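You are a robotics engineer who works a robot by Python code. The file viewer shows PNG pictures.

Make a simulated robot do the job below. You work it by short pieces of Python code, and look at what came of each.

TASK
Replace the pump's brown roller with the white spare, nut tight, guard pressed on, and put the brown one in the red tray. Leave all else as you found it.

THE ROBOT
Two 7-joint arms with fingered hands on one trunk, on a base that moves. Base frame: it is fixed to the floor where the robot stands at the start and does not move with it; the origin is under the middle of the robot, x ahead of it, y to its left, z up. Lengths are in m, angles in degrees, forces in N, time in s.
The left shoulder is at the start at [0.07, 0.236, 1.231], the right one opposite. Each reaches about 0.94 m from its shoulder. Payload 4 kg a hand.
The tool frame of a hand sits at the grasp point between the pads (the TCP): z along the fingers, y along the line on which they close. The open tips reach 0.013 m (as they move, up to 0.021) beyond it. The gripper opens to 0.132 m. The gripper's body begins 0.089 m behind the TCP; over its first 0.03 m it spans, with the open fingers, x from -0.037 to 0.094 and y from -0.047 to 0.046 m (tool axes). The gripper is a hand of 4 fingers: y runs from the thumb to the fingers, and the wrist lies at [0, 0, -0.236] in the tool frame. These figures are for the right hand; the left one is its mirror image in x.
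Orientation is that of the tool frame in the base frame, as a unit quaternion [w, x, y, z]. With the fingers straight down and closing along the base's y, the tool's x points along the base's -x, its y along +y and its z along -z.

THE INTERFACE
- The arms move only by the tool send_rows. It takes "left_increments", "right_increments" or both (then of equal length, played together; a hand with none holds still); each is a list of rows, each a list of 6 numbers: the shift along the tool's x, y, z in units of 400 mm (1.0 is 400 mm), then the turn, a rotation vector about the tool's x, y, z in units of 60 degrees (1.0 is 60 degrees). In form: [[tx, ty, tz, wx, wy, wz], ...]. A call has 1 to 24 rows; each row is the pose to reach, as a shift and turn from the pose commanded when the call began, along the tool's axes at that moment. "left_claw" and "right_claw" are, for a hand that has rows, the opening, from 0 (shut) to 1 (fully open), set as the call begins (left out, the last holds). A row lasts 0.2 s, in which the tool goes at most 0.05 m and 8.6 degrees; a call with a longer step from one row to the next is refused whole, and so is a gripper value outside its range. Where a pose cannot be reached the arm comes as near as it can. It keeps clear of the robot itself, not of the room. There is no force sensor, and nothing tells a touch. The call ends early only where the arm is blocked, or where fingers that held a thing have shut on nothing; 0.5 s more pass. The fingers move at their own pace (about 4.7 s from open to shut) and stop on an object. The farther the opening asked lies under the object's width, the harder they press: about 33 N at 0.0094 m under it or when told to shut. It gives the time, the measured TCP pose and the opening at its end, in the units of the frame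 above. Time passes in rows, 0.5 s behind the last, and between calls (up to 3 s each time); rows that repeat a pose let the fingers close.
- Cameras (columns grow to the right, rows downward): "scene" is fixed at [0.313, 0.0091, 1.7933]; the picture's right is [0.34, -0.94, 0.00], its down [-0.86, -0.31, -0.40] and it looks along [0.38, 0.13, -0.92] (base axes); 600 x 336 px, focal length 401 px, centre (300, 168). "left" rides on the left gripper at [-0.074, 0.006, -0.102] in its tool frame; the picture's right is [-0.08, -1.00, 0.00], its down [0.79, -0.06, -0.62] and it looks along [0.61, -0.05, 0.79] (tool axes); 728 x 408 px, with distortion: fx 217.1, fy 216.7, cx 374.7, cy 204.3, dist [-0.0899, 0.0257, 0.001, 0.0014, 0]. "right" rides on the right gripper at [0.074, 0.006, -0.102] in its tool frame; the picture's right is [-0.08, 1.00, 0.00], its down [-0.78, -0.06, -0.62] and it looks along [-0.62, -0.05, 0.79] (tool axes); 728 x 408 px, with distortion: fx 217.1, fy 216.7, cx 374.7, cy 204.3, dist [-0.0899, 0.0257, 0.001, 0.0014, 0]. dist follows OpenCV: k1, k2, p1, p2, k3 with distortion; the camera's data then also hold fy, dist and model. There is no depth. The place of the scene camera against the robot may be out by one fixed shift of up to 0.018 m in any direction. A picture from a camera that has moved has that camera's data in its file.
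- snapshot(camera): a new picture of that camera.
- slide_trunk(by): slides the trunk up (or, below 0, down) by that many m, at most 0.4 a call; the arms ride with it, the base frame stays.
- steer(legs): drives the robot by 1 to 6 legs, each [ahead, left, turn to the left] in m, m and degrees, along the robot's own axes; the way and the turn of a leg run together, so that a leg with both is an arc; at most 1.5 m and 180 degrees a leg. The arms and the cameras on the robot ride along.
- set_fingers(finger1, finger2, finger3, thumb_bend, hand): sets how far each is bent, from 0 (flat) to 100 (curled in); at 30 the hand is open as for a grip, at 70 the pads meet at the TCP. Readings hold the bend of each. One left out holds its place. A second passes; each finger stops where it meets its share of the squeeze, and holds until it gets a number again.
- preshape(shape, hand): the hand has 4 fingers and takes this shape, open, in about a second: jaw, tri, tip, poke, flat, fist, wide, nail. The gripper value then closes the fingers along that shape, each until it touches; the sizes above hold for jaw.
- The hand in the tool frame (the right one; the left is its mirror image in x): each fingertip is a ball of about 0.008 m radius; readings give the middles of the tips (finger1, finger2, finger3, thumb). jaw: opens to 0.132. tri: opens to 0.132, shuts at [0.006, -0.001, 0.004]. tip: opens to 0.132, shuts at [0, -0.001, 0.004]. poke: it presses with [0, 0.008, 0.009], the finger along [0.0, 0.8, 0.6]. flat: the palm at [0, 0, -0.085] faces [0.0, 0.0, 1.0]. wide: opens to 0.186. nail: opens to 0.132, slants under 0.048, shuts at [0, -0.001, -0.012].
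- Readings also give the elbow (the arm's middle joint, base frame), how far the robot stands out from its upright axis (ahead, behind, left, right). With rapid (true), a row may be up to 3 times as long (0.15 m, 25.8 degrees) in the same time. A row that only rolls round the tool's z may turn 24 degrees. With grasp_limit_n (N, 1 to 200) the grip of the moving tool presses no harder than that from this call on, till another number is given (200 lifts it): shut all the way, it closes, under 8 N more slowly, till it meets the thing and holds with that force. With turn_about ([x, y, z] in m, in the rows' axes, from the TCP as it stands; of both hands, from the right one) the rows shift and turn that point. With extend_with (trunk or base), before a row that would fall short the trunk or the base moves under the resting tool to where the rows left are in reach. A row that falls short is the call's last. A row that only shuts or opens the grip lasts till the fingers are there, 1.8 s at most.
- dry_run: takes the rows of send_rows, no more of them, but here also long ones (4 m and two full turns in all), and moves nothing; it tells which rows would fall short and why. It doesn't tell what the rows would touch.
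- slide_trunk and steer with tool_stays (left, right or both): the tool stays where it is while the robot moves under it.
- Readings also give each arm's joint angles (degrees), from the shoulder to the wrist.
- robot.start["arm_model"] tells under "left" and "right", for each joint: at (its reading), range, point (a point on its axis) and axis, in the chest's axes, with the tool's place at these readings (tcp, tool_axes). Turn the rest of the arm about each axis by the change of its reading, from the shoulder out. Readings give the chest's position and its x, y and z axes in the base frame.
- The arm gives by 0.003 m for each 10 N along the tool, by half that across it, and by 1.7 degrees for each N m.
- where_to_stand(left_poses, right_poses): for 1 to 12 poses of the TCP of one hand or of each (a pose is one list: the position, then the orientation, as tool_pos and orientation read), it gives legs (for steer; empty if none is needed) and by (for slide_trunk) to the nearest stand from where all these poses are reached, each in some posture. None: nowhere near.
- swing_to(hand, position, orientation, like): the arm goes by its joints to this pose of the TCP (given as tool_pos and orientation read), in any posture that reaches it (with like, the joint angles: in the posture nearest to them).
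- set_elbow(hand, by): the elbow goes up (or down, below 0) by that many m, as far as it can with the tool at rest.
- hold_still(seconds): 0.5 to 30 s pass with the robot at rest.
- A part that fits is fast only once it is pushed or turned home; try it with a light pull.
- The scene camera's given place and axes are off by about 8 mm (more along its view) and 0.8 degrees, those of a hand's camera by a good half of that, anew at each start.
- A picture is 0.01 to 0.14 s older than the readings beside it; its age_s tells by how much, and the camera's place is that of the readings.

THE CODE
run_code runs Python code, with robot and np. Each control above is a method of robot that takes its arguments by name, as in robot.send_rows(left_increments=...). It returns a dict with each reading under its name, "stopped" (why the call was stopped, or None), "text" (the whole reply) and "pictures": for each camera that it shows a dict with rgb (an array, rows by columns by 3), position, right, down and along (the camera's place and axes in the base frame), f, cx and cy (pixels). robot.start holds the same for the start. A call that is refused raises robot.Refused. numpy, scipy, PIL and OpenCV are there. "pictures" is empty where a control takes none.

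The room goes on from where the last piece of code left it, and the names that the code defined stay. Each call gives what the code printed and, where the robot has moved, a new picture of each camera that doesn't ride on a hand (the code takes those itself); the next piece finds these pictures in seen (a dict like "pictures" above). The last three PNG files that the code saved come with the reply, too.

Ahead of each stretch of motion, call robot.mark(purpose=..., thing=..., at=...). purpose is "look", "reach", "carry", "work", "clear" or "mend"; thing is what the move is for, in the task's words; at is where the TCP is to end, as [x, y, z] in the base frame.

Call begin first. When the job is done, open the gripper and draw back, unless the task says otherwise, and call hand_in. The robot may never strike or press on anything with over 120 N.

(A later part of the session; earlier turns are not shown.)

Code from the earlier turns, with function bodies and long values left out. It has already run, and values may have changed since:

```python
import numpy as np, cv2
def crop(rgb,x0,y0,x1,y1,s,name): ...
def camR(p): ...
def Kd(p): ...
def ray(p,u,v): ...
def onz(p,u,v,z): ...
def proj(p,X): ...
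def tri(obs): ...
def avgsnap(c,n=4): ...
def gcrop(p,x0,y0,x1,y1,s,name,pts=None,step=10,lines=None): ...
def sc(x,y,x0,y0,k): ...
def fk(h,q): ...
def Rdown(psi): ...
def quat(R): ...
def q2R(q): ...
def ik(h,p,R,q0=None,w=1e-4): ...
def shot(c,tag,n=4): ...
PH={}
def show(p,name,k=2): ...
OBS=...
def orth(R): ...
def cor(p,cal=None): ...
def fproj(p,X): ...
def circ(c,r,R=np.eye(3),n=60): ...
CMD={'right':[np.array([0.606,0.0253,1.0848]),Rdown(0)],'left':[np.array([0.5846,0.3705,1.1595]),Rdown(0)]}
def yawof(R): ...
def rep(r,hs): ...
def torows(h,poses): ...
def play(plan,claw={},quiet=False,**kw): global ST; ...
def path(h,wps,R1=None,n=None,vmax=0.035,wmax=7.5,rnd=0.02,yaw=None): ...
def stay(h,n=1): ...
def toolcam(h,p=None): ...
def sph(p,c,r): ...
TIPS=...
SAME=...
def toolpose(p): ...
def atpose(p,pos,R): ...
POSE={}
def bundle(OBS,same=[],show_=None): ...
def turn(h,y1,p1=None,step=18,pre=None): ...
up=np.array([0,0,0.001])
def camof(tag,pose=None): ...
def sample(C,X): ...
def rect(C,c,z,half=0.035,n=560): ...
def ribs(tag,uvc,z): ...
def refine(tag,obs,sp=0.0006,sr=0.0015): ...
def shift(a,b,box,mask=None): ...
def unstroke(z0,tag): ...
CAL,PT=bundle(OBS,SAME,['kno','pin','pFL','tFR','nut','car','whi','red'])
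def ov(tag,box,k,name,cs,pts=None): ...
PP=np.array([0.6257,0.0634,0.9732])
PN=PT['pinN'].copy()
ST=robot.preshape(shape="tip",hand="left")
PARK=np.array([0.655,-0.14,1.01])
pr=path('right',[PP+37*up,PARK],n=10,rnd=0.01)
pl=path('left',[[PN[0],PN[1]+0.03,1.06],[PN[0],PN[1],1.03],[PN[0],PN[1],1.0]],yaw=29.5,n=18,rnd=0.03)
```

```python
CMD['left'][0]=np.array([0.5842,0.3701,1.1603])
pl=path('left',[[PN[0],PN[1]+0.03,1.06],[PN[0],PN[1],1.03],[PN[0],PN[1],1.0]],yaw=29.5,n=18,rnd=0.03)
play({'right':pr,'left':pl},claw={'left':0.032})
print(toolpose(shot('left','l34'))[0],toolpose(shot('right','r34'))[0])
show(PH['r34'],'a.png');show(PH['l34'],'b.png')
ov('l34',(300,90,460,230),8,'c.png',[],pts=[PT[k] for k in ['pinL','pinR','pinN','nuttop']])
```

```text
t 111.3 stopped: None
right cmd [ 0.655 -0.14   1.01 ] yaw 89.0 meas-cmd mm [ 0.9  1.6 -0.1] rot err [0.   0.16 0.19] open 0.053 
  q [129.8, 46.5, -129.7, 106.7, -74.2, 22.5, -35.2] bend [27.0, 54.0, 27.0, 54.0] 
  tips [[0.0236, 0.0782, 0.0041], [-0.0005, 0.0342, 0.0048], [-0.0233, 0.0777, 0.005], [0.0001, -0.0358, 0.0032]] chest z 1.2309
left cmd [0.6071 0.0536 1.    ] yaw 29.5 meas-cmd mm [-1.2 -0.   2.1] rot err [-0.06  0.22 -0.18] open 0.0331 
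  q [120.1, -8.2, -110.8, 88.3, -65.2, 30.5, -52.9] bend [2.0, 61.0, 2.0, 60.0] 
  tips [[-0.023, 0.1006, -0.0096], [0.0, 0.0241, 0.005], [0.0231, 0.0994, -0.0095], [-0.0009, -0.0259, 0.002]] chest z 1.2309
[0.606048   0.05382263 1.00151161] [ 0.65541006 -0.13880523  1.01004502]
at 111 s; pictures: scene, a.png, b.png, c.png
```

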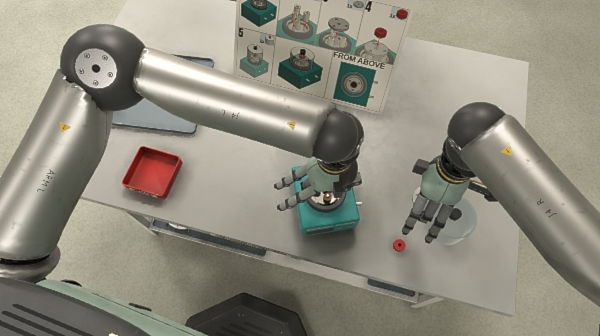

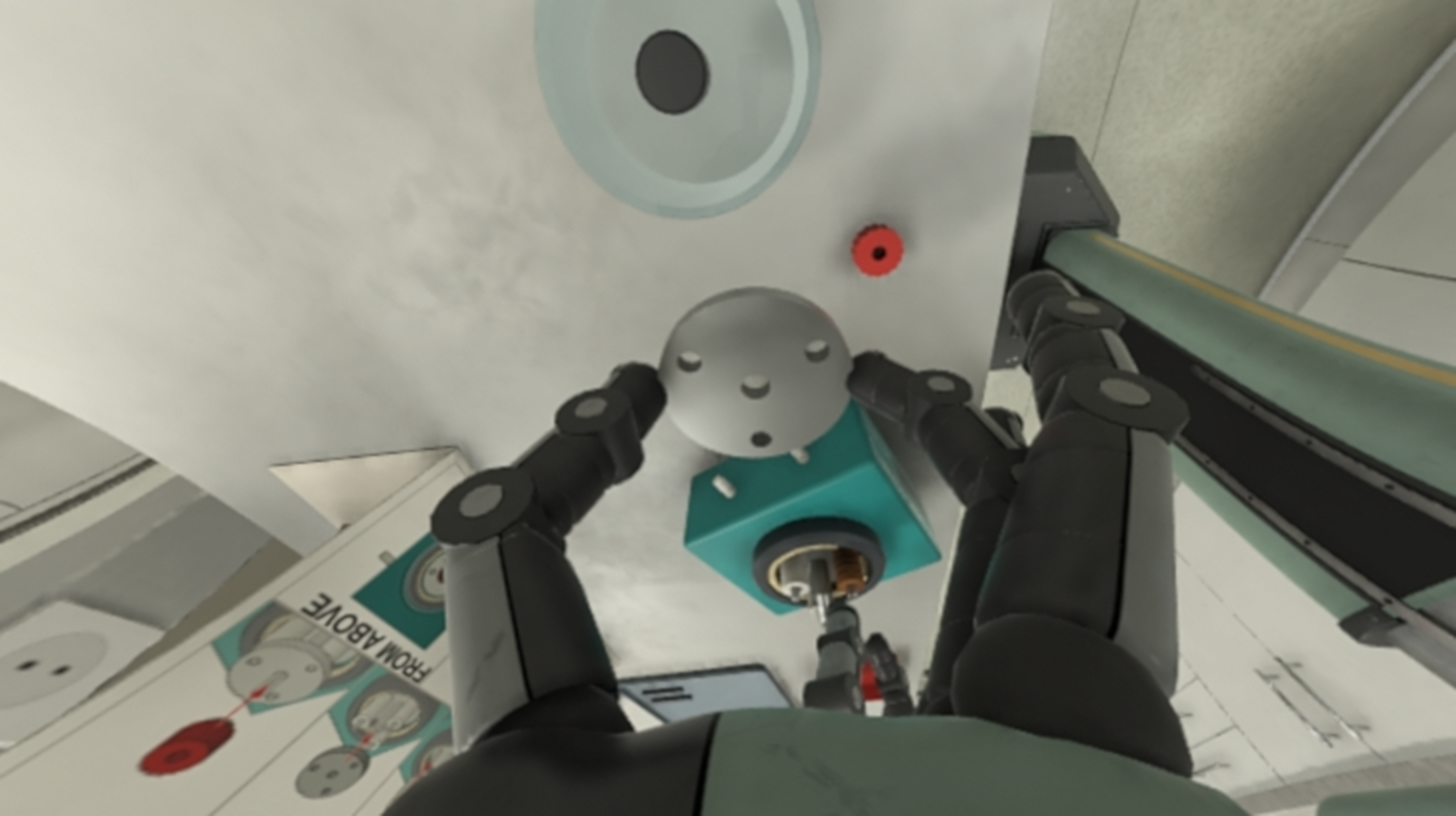

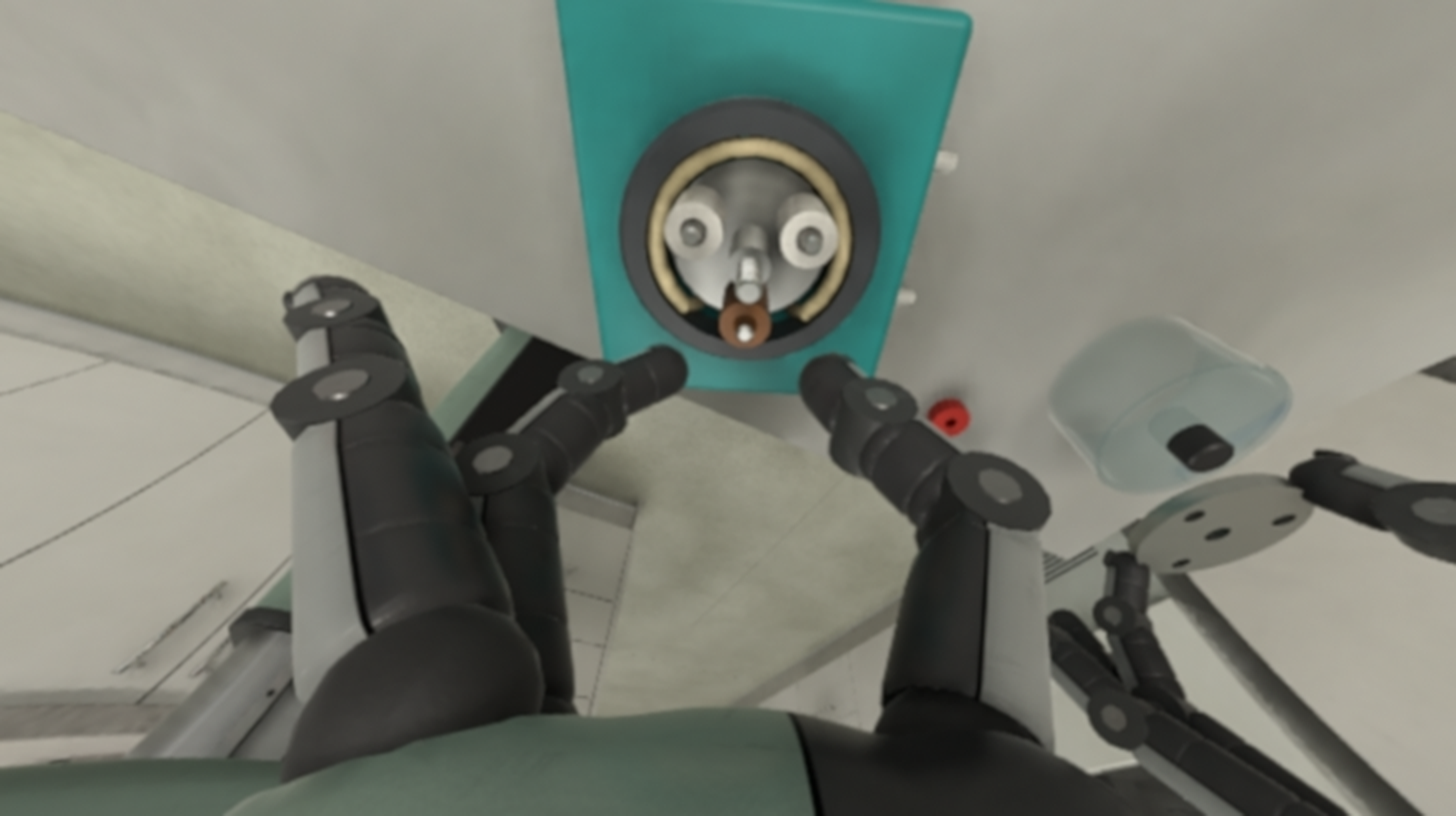

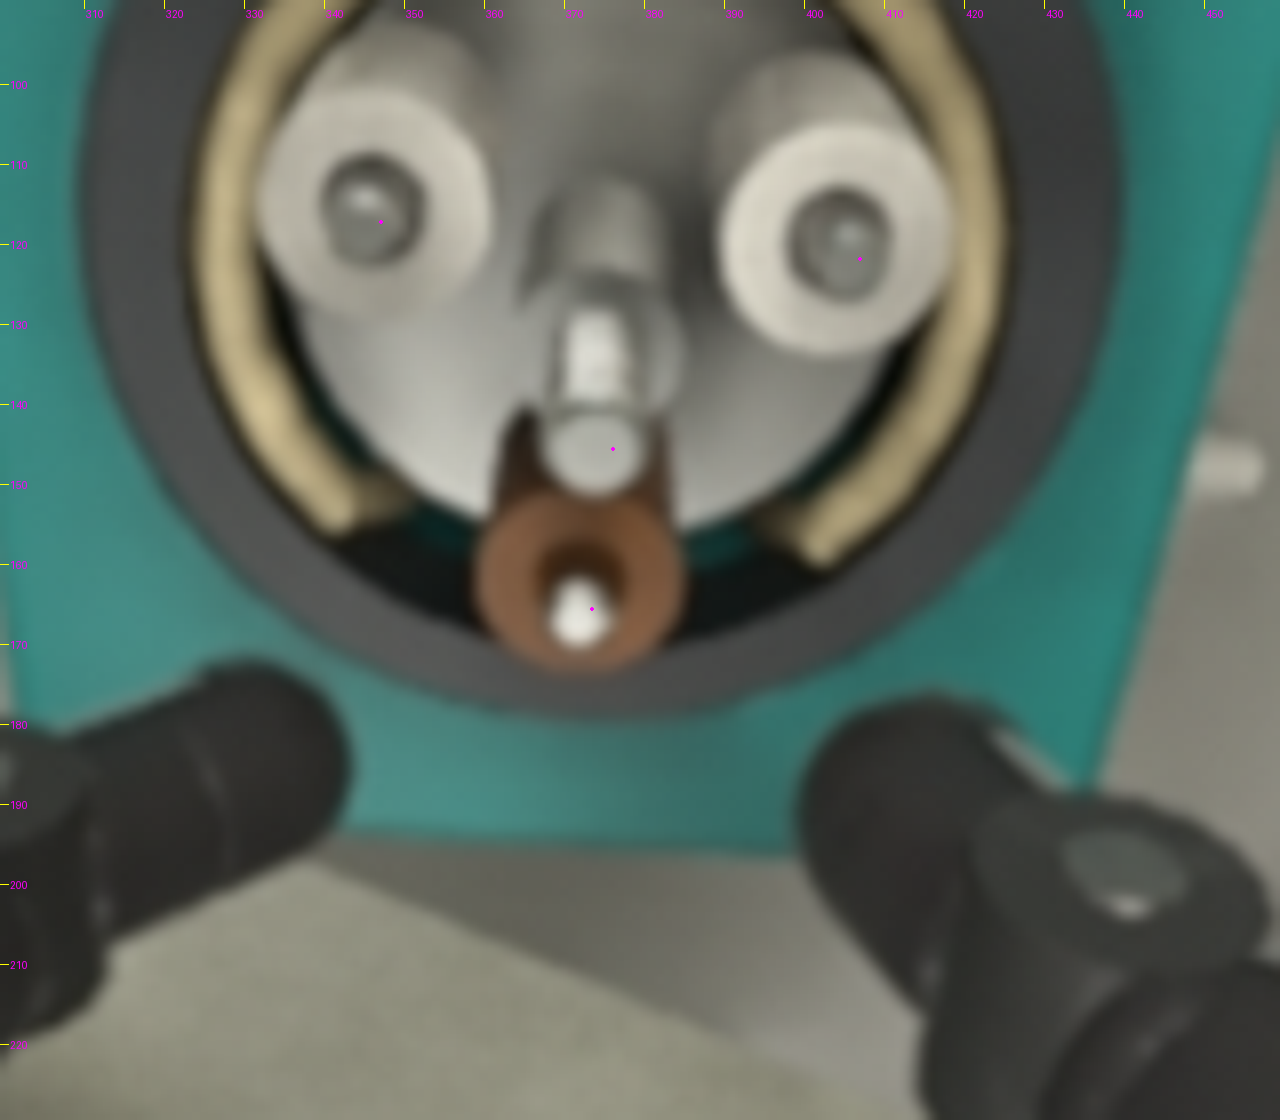

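```python
TIPS+=[('left',[0,0.0241,0.005],(331.2,184.3)),('left',[0,-0.0259,0.003],(414.3,191)),('right',[0,0.0244,0.005],(418.5,188)),('right',[0,-0.0256,0.003],(334.4,194.5))]
OBS['shaft']={'l34':(373.6,146.2),'r10':(376.1,182.1),'r11':(377.2,195.8),'r13':(377.5,198.6),'r14':(377.5,197.6),'r19':(378,192.6)}
OBS['pBR']['l34']=(486.5,6)
gcrop(PH['r34'],370,250,460,330,12,'a.png');gcrop(PH['r34'],410,100,470,150,10,'b.png');gcrop(PH['l34'],440,180,660,300,5,'c.png')
```

```text
at 111 s; pictures: a.png, b.png, c.png
```

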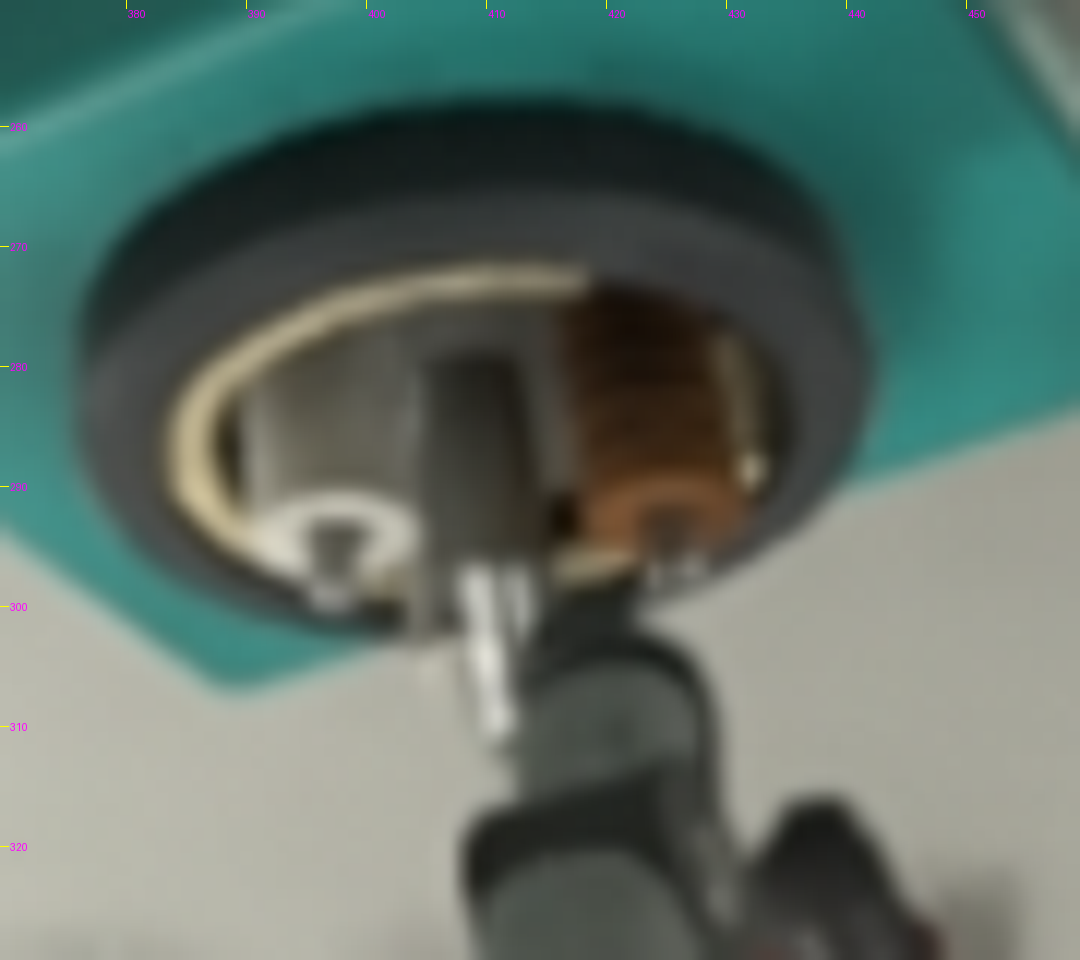

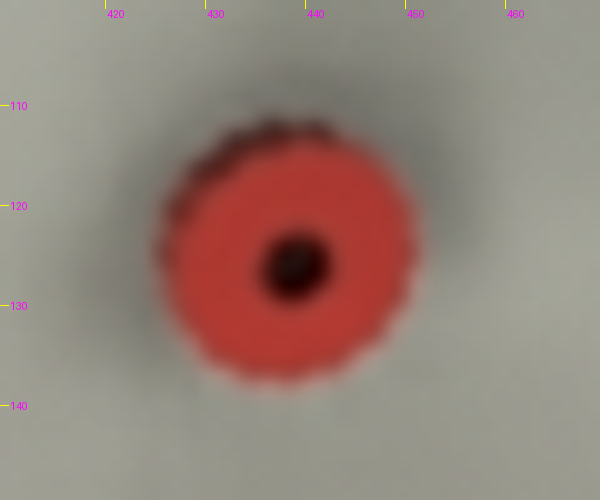

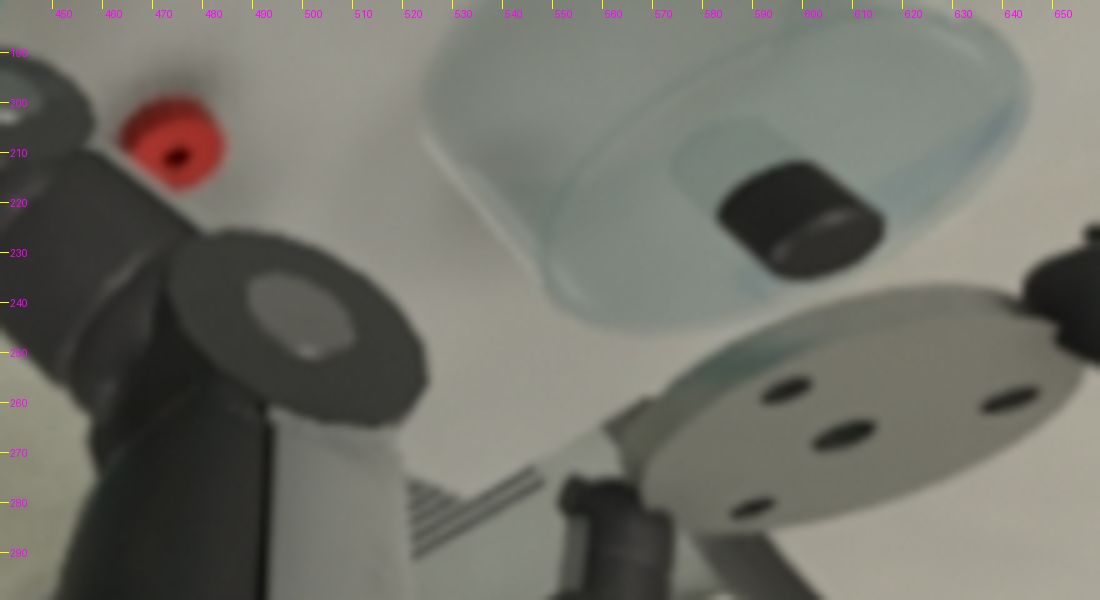

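```python
OBS['nuttab']={'r34':(439.1,126.1),'l34':(475,210.9),'l31':(643.3,121.6),'r29':(380,197.1)}
OBS['holC']={'r34':(377.5,193),'l34':(608.3,266.7)};OBS['holL']={'r34':(380.3,219.3),'l34':(596.8,257.7)}
OBS['holR']={'r34':(344.3,180.5),'l34':(641.3,259.5)};OBS['holN']={'r34':(408.3,175.3),'l34':(590,281.3)}
OBS['rolB']={'l34':(372.1,162),'r34':(424.8,293)};OBS['rolR']={'l34':(404,119.4),'r34':(397.2,294.5)}
OBS['topR']={'l34':(405.8,123.5),'r34':(397.4,299.5)};OBS['topN']={'l34':(371.8,167.2),'r34':(426,298)}
OBS['pBL']['r34']=(389.5,307.3)
CAL,PT=bundle(OBS,SAME,['pin','pFL','tFR','nut','whi','hol','rol','top','sha'])
print(POSE['l34'][0],toolpose(PH['l34'])[0],(PT['rolB']-POSE['l34'][0])@POSE['l34'][1])
AX=np.mean([PT[k][:2] for k in ['pinL','pinR','pinN']],0);print(AX)
cs=[circ([*PT['pinN'][:2],z],0.009) for z in [0.9655,0.9395]]+[circ([*PT['pinR'][:2],z],0.009) for z in [0.9655,0.9395]]+[circ([*AX,z],0.047) for z in [0.933,0.947]]
ov('r34',(370,250,460,330),12,'a.png',cs);ov('l34',(300,40,460,200),7,'b.png',cs)
```

```text
rms 0.6790495816545296 max 7.625851675613204
[[-0.0004  0.0052  0.0154 -0.0018 -0.0014 -0.0071  0.003   0.0042  0.0025  0.0048  0.0033  0.0023]
 [ 0.002   0.0031  0.0021 -0.0002  0.0025  0.0022  0.0005  0.0006  0.0008  0.0025  0.0021  0.0015]
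 [-0.002   0.001  -0.0011 -0.0011  0.0023 -0.0059  0.0003  0.0004  0.0005  0.0019  0.0019  0.0018]]
pinL [0.6255 0.0849 0.9719] [0.0002 0.0002 0.0005]
pinR [0.6433 0.0534 0.9718] [0.0002 0.0002 0.0005]
pinN [0.6071 0.0536 0.9719] [0.0002 0.0002 0.0005]
pFL [0.531  0.0824 0.9325] [0.0004 0.0004 0.0007]
tFR [ 0.5261 -0.4034  0.8604] [0.0011 0.002  0.0017]
white [0.6802 0.657  0.9024] [0.0016 0.0053 0.0066]
nuttop [0.625  0.0638 0.9863] [0.0002 0.0003 0.0007]
shaft [0.6249 0.0641 0.9865] [0.0002 0.0002 0.0005]
nuttab [ 0.5861 -0.1317  0.8763] [0.0006 0.0008 0.001 ]
holC [ 0.655  -0.1399  1.0085] [0.0004 0.0007 0.0007]
holL [ 0.6549 -0.1188  1.0084] [0.0004 0.0007 0.0006]
holR [ 0.6732 -0.1503  1.0087] [0.0005 0.0007 0.0007]
holN [ 0.6369 -0.1504  1.0084] [0.0005 0.0007 0.0007]
rolB [0.6073 0.0536 0.9661] [0.0005 0.0004 0.0008]
rolR [0.6431 0.0535 0.9662] [0.0004 0.0004 0.0008]
topR [0.6431 0.0531 0.9734] [0.0005 0.0005 0.0011]
topN [0.607  0.0536 0.9732] [0.0007 0.0006 0.0011]
[0.60614067 0.05364423 1.00123814] [0.606048   0.05382263 1.00151161] [-0.00116488 -0.00061062  0.03508439]
[0.62529254 0.06394366]
at 111 s; pictures: a.png, b.png
```

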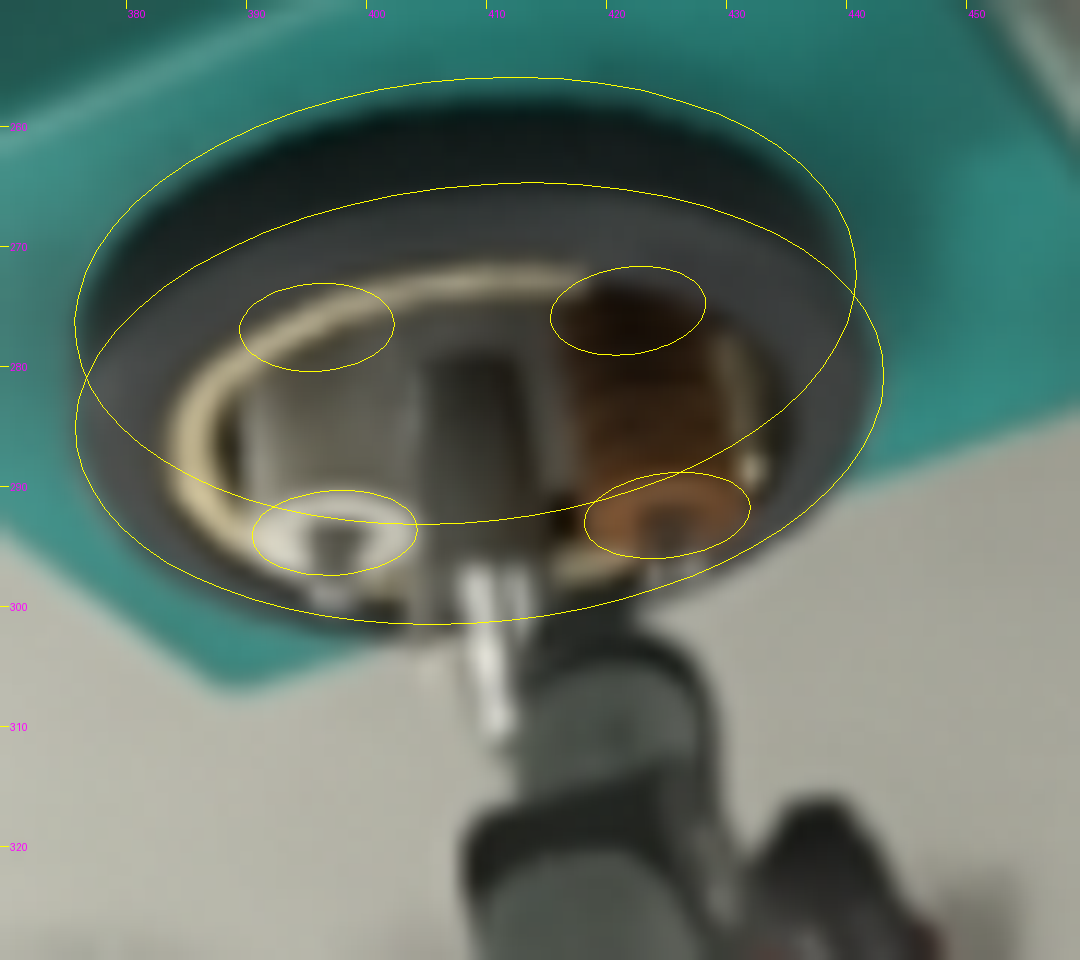

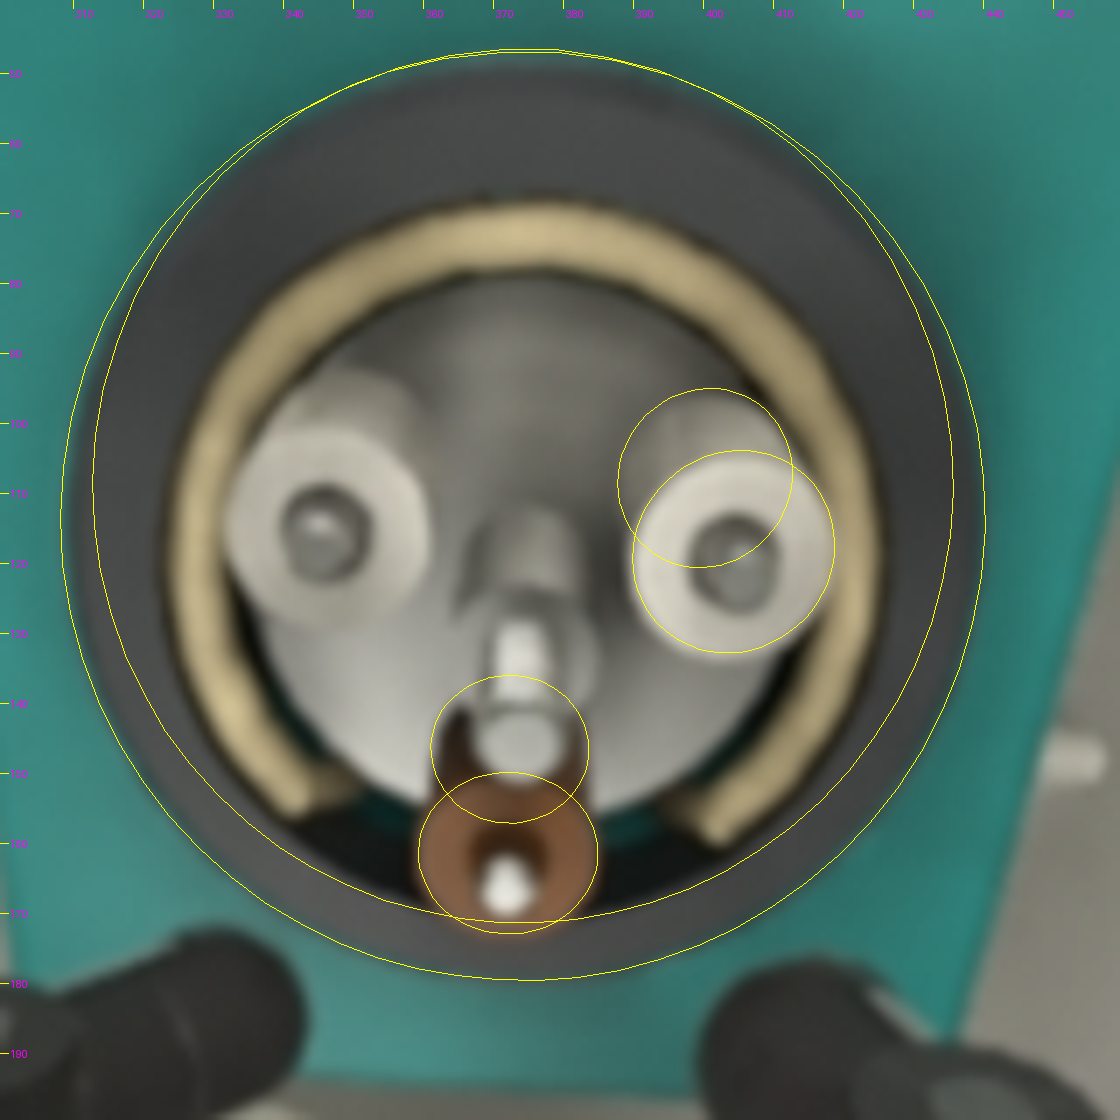

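```python
for n in OBS:
    for t,uv in OBS[n].items():
        e=fproj(camof(t),PT[n])[0]-uv
        if np.linalg.norm(e)>1.3:print(n,t,e.round(1))
RP=np.array([0.6080,0.0536,0.9636])
play({'left':path('left',[RP],n=6)},claw={'left':0.028},grasp_limit_n=10)
print(toolpose(shot('left','l35'))[0]);shot('right','r35')
ov('l35',(300,90,460,230),8,'a.png',[circ([*PT['rolB'][:2],0.966],0.009),circ([*PT['rolR'][:2],0.966],0.009)],pts=[PT[k] for k in ['shaft','topN','topR']])
gcrop(PH['r35'],370,250,460,330,10,'b.png')
```

```text
pBR r1 [1.4 0.3]
tFR r0 [-1.5  1.3]
redFR l1 [-1.4  0.3]
redNR s0 [-2.1 -1.8]
t 113.0 stopped: None
left cmd [0.608  0.0536 0.9636] yaw 29.5 meas-cmd mm [-2.7  0.5  1.4] rot err [ 0.02  0.36 -0.18] open 0.0278 
  q [116.4, -9.0, -112.9, 88.3, -63.4, 26.8, -52.3] bend [4.0, 62.0, 4.0, 61.0] 
  tips [[-0.0231, 0.0986, -0.008], [-0.0002, 0.0213, 0.0047], [0.0227, 0.098, -0.0076], [0.0003, -0.0231, 0.0027]] chest z 1.2309
[0.60568747 0.05380208 0.96446748]
at 113 s; pictures: scene, a.png, b.png
```

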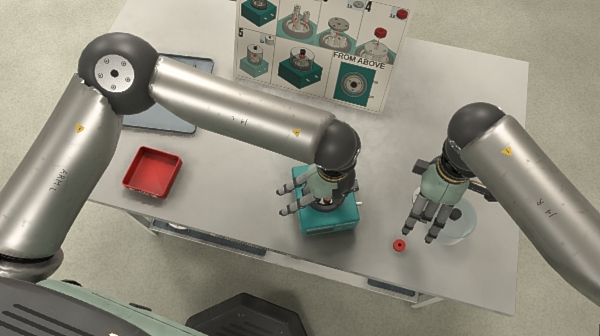

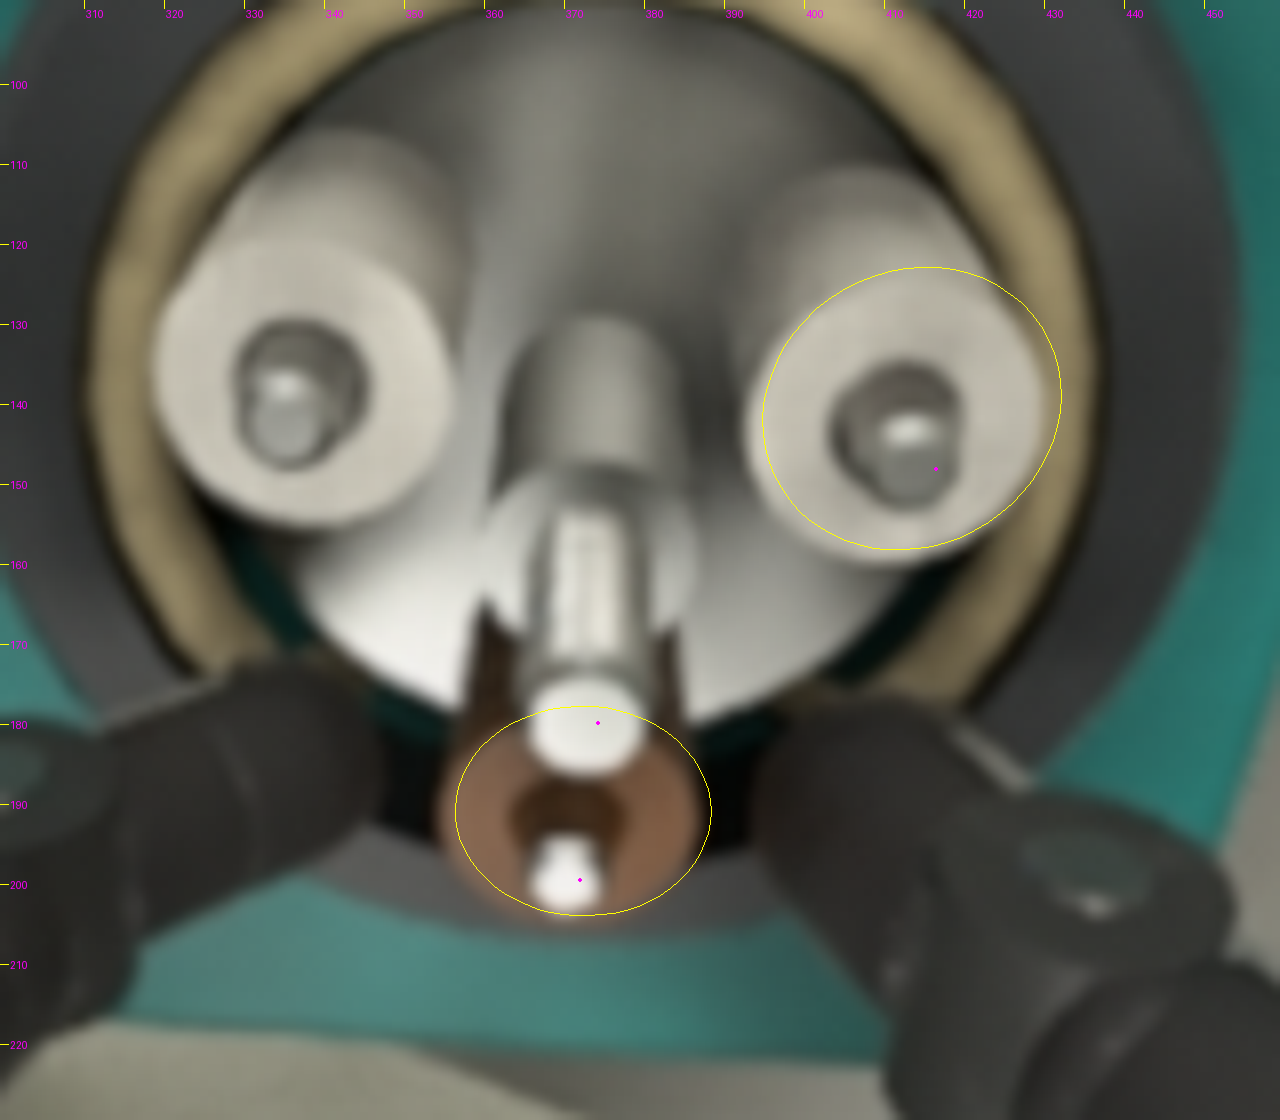

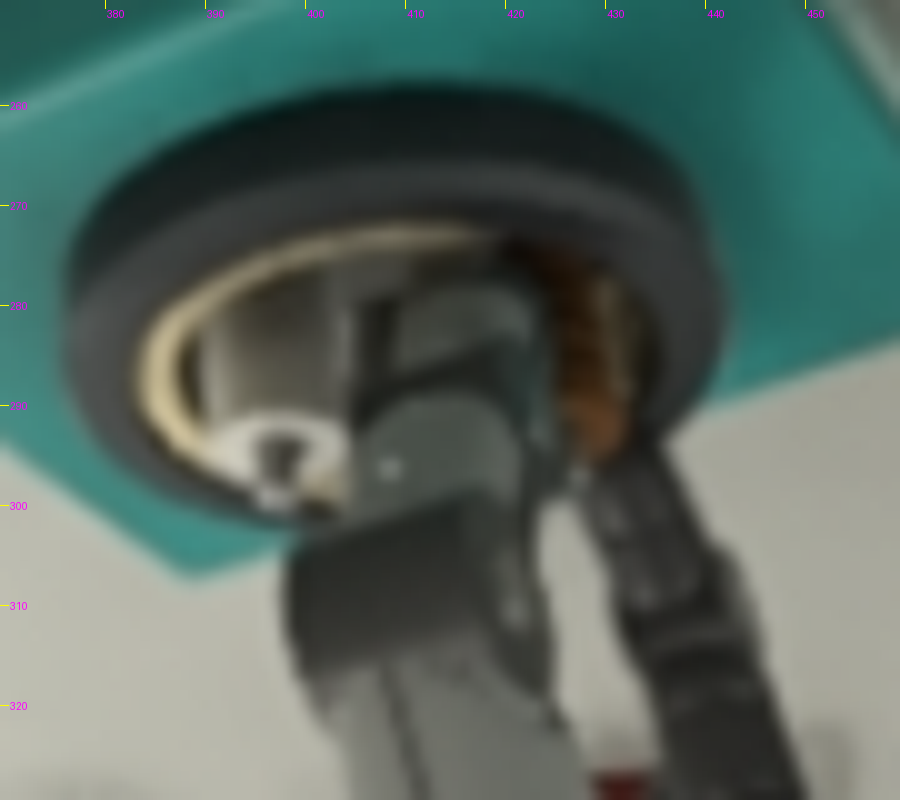

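```python
refine('l35',[('shaft',(372.7,180.3)),('topN',(370.1,200)),('rolB',(370.3,191.6)),('rolR',(411.3,142.3))])
off=(PT['rolB']-POSE['l35'][0])@POSE['l35'][1];print(off)
if np.linalg.norm(off[:2])<0.0016:
    play({'left':stay('left',1)},claw={'left':0.0125})
    print(toolpose(shot('left','l36'))[0])
    robot.mark(purpose="carry",thing="brown roller",at=[0.553,0.477,0.89])
    play({'left':path('left',[RP+[-0.0008,0,0.040]],n=9)})
    print(toolpose(shot('left','l37'))[0]);shot('right','r37')
    gcrop(PH['l36'],300,90,460,230,7,'a.png');gcrop(PH['l37'],300,90,460,230,7,'b.png');gcrop(PH['r37'],370,250,460,340,10,'c.png')
```

```text
l35 pose [0.6065 0.0532 0.9647] d [ 0.8 -0.6  0.2 -0.3 -0.1  0.3] res [-0.6 -0.   0.2 -0.1  0.5  0.3  0.2 -0.2]
[-0.00094532 -0.00005542 -0.00149801]
t 114.5 stopped: None
left cmd [0.608  0.0536 0.9636] yaw 29.5 meas-cmd mm [-2.9  0.9  1.4] rot err [ 0.02  0.36 -0.18] open 0.0169 
  q [116.4, -8.9, -112.8, 88.4, -63.4, 26.8, -52.2] bend [12.0, 67.0, 12.0, 65.0] 
  tips [[-0.0231, 0.0925, -0.0037], [-0.0002, 0.014, 0.0041], [0.0225, 0.091, -0.0044], [-0.0004, -0.0165, 0.0031]] chest z 1.2309
[0.60549049 0.05424588 0.96446816]
t 116.9 stopped: None
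left cmd [0.6072 0.0536 1.0036] yaw 29.5 meas-cmd mm [-2.3  0.6  2. ] rot err [-0.06  0.22 -0.18] open 0.0169 
  q [120.3, -8.1, -110.2, 88.3, -65.9, 30.7, -53.0] bend [26.0, 67.0, 26.0, 65.0] 
  tips [[-0.0232, 0.0783, 0.0035], [-0.0002, 0.014, 0.0041], [0.0233, 0.0779, 0.0036], [-0.0004, -0.0165, 0.0031]] chest z 1.2309
[0.60497771 0.0539558  1.00536049]
at 117 s; pictures: scene, a.png, b.png, c.png
```

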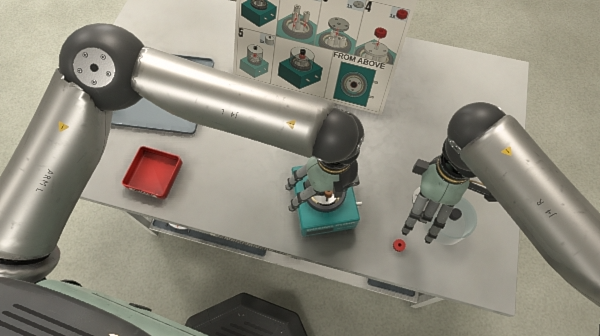

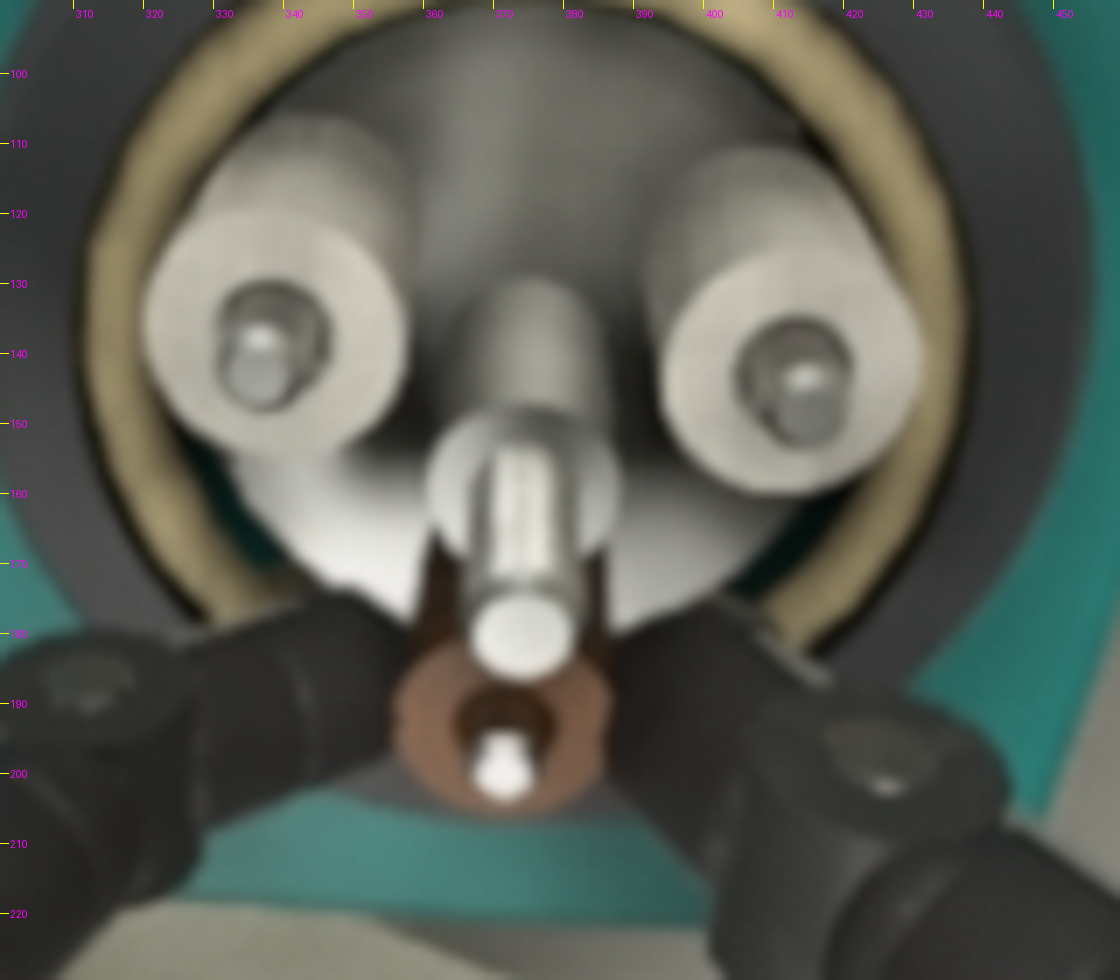

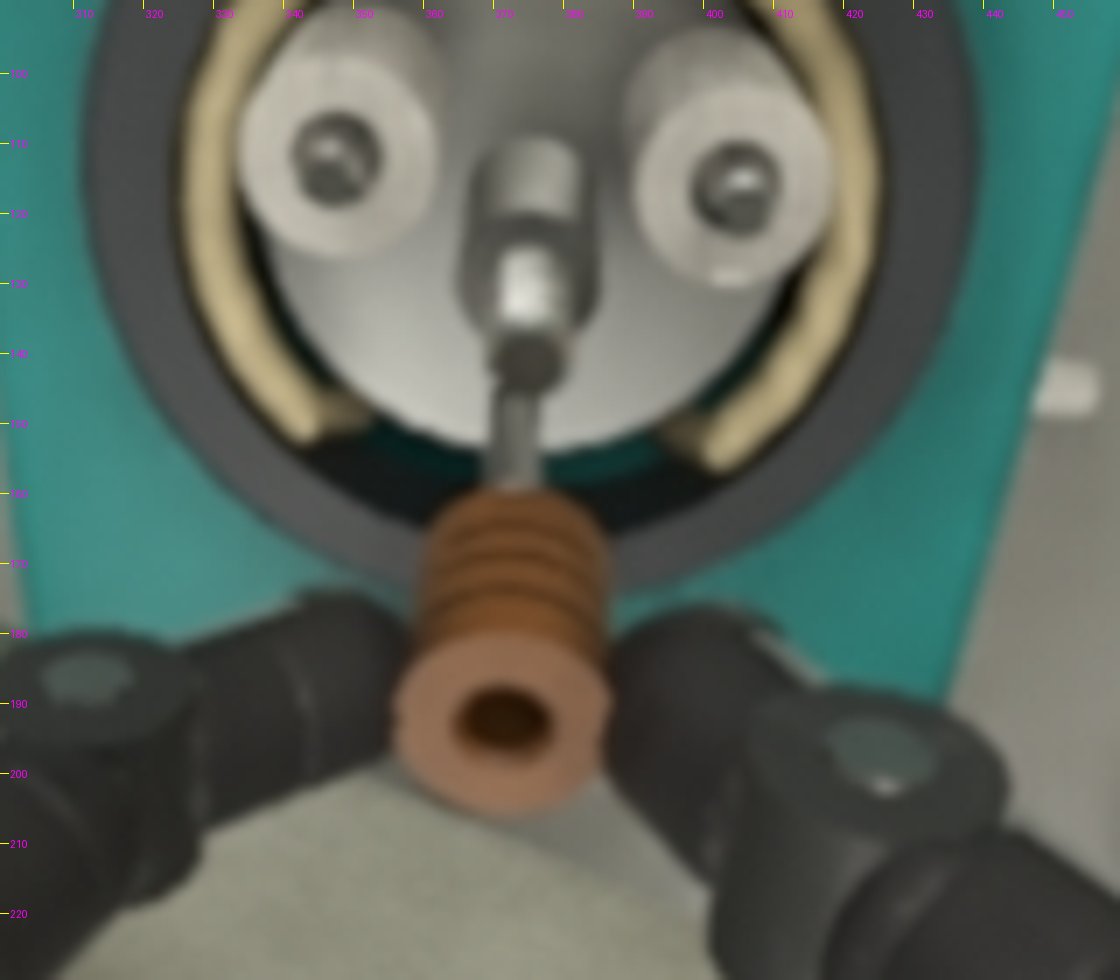

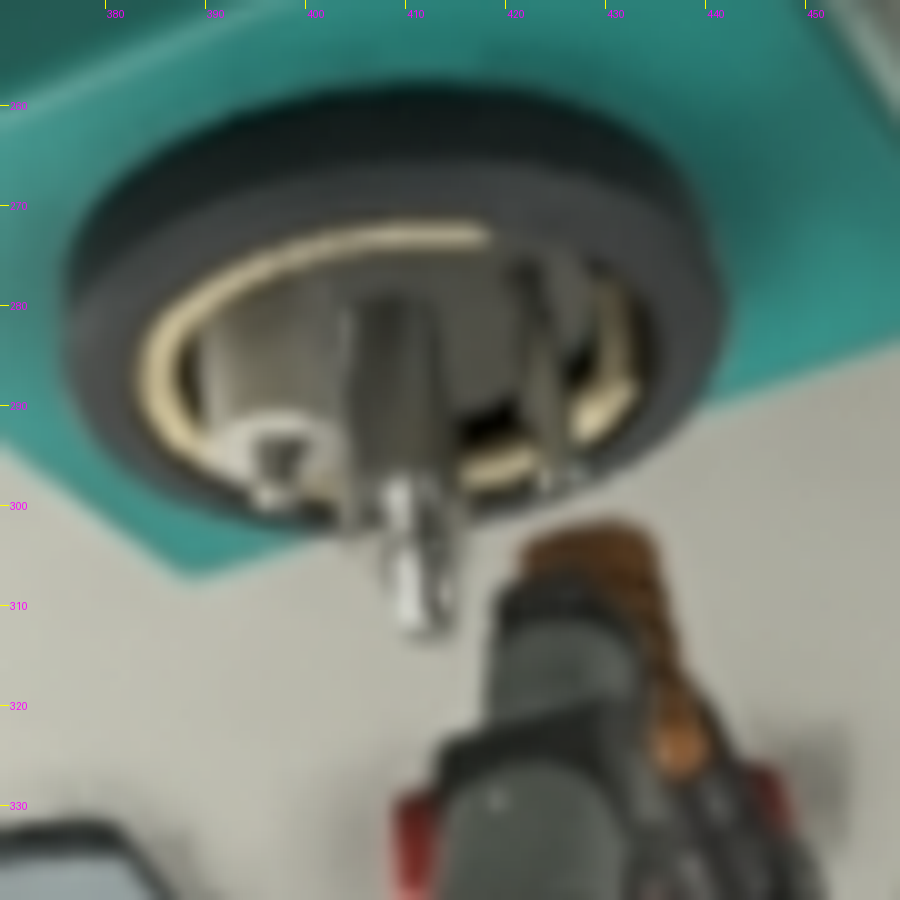

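```python
RT=np.mean([PT[k] for k in ['redFR','redFL','redNL','redNR']],0);print(RT)
RS=RT[:2]+[0.001,-0.002]
play({'left':path('left',[[0.607,0.0536,1.03],[0.556,0.44,1.0],[*RS,0.96],[*RS,0.903]],yaw=3,rnd=0.03,n=19)})
print(toolpose(shot('left','l38'))[0]);shot('right','r38');shot('scene','s38')
show(PH['l38'],'a.png');gcrop(PH['s38'],80,90,220,215,7,'b.png');gcrop(PH['s38'],280,145,375,245,8,"c.png")
```

```text
[0.55179532 0.47625315 0.88989305]
t 121.7 stopped: None
left cmd [0.5528 0.4743 0.903 ] yaw 3.0 meas-cmd mm [-1.2  0.6  2.4] rot err [-0.24  0.22  0.21] open 0.017 
  q [121.3, 59.1, -131.6, 127.5, -69.6, 4.1, -113.5] bend [26.0, 67.0, 27.0, 65.0] 
  tips [[-0.0232, 0.0783, 0.0035], [0.0002, 0.0128, 0.004], [0.0236, 0.0776, 0.0037], [-0.0004, -0.0165, 0.0031]] chest z 1.2315
[0.55144711 0.47395413 0.90485624]
at 122 s; pictures: scene, a.png, b.png, c.png
```

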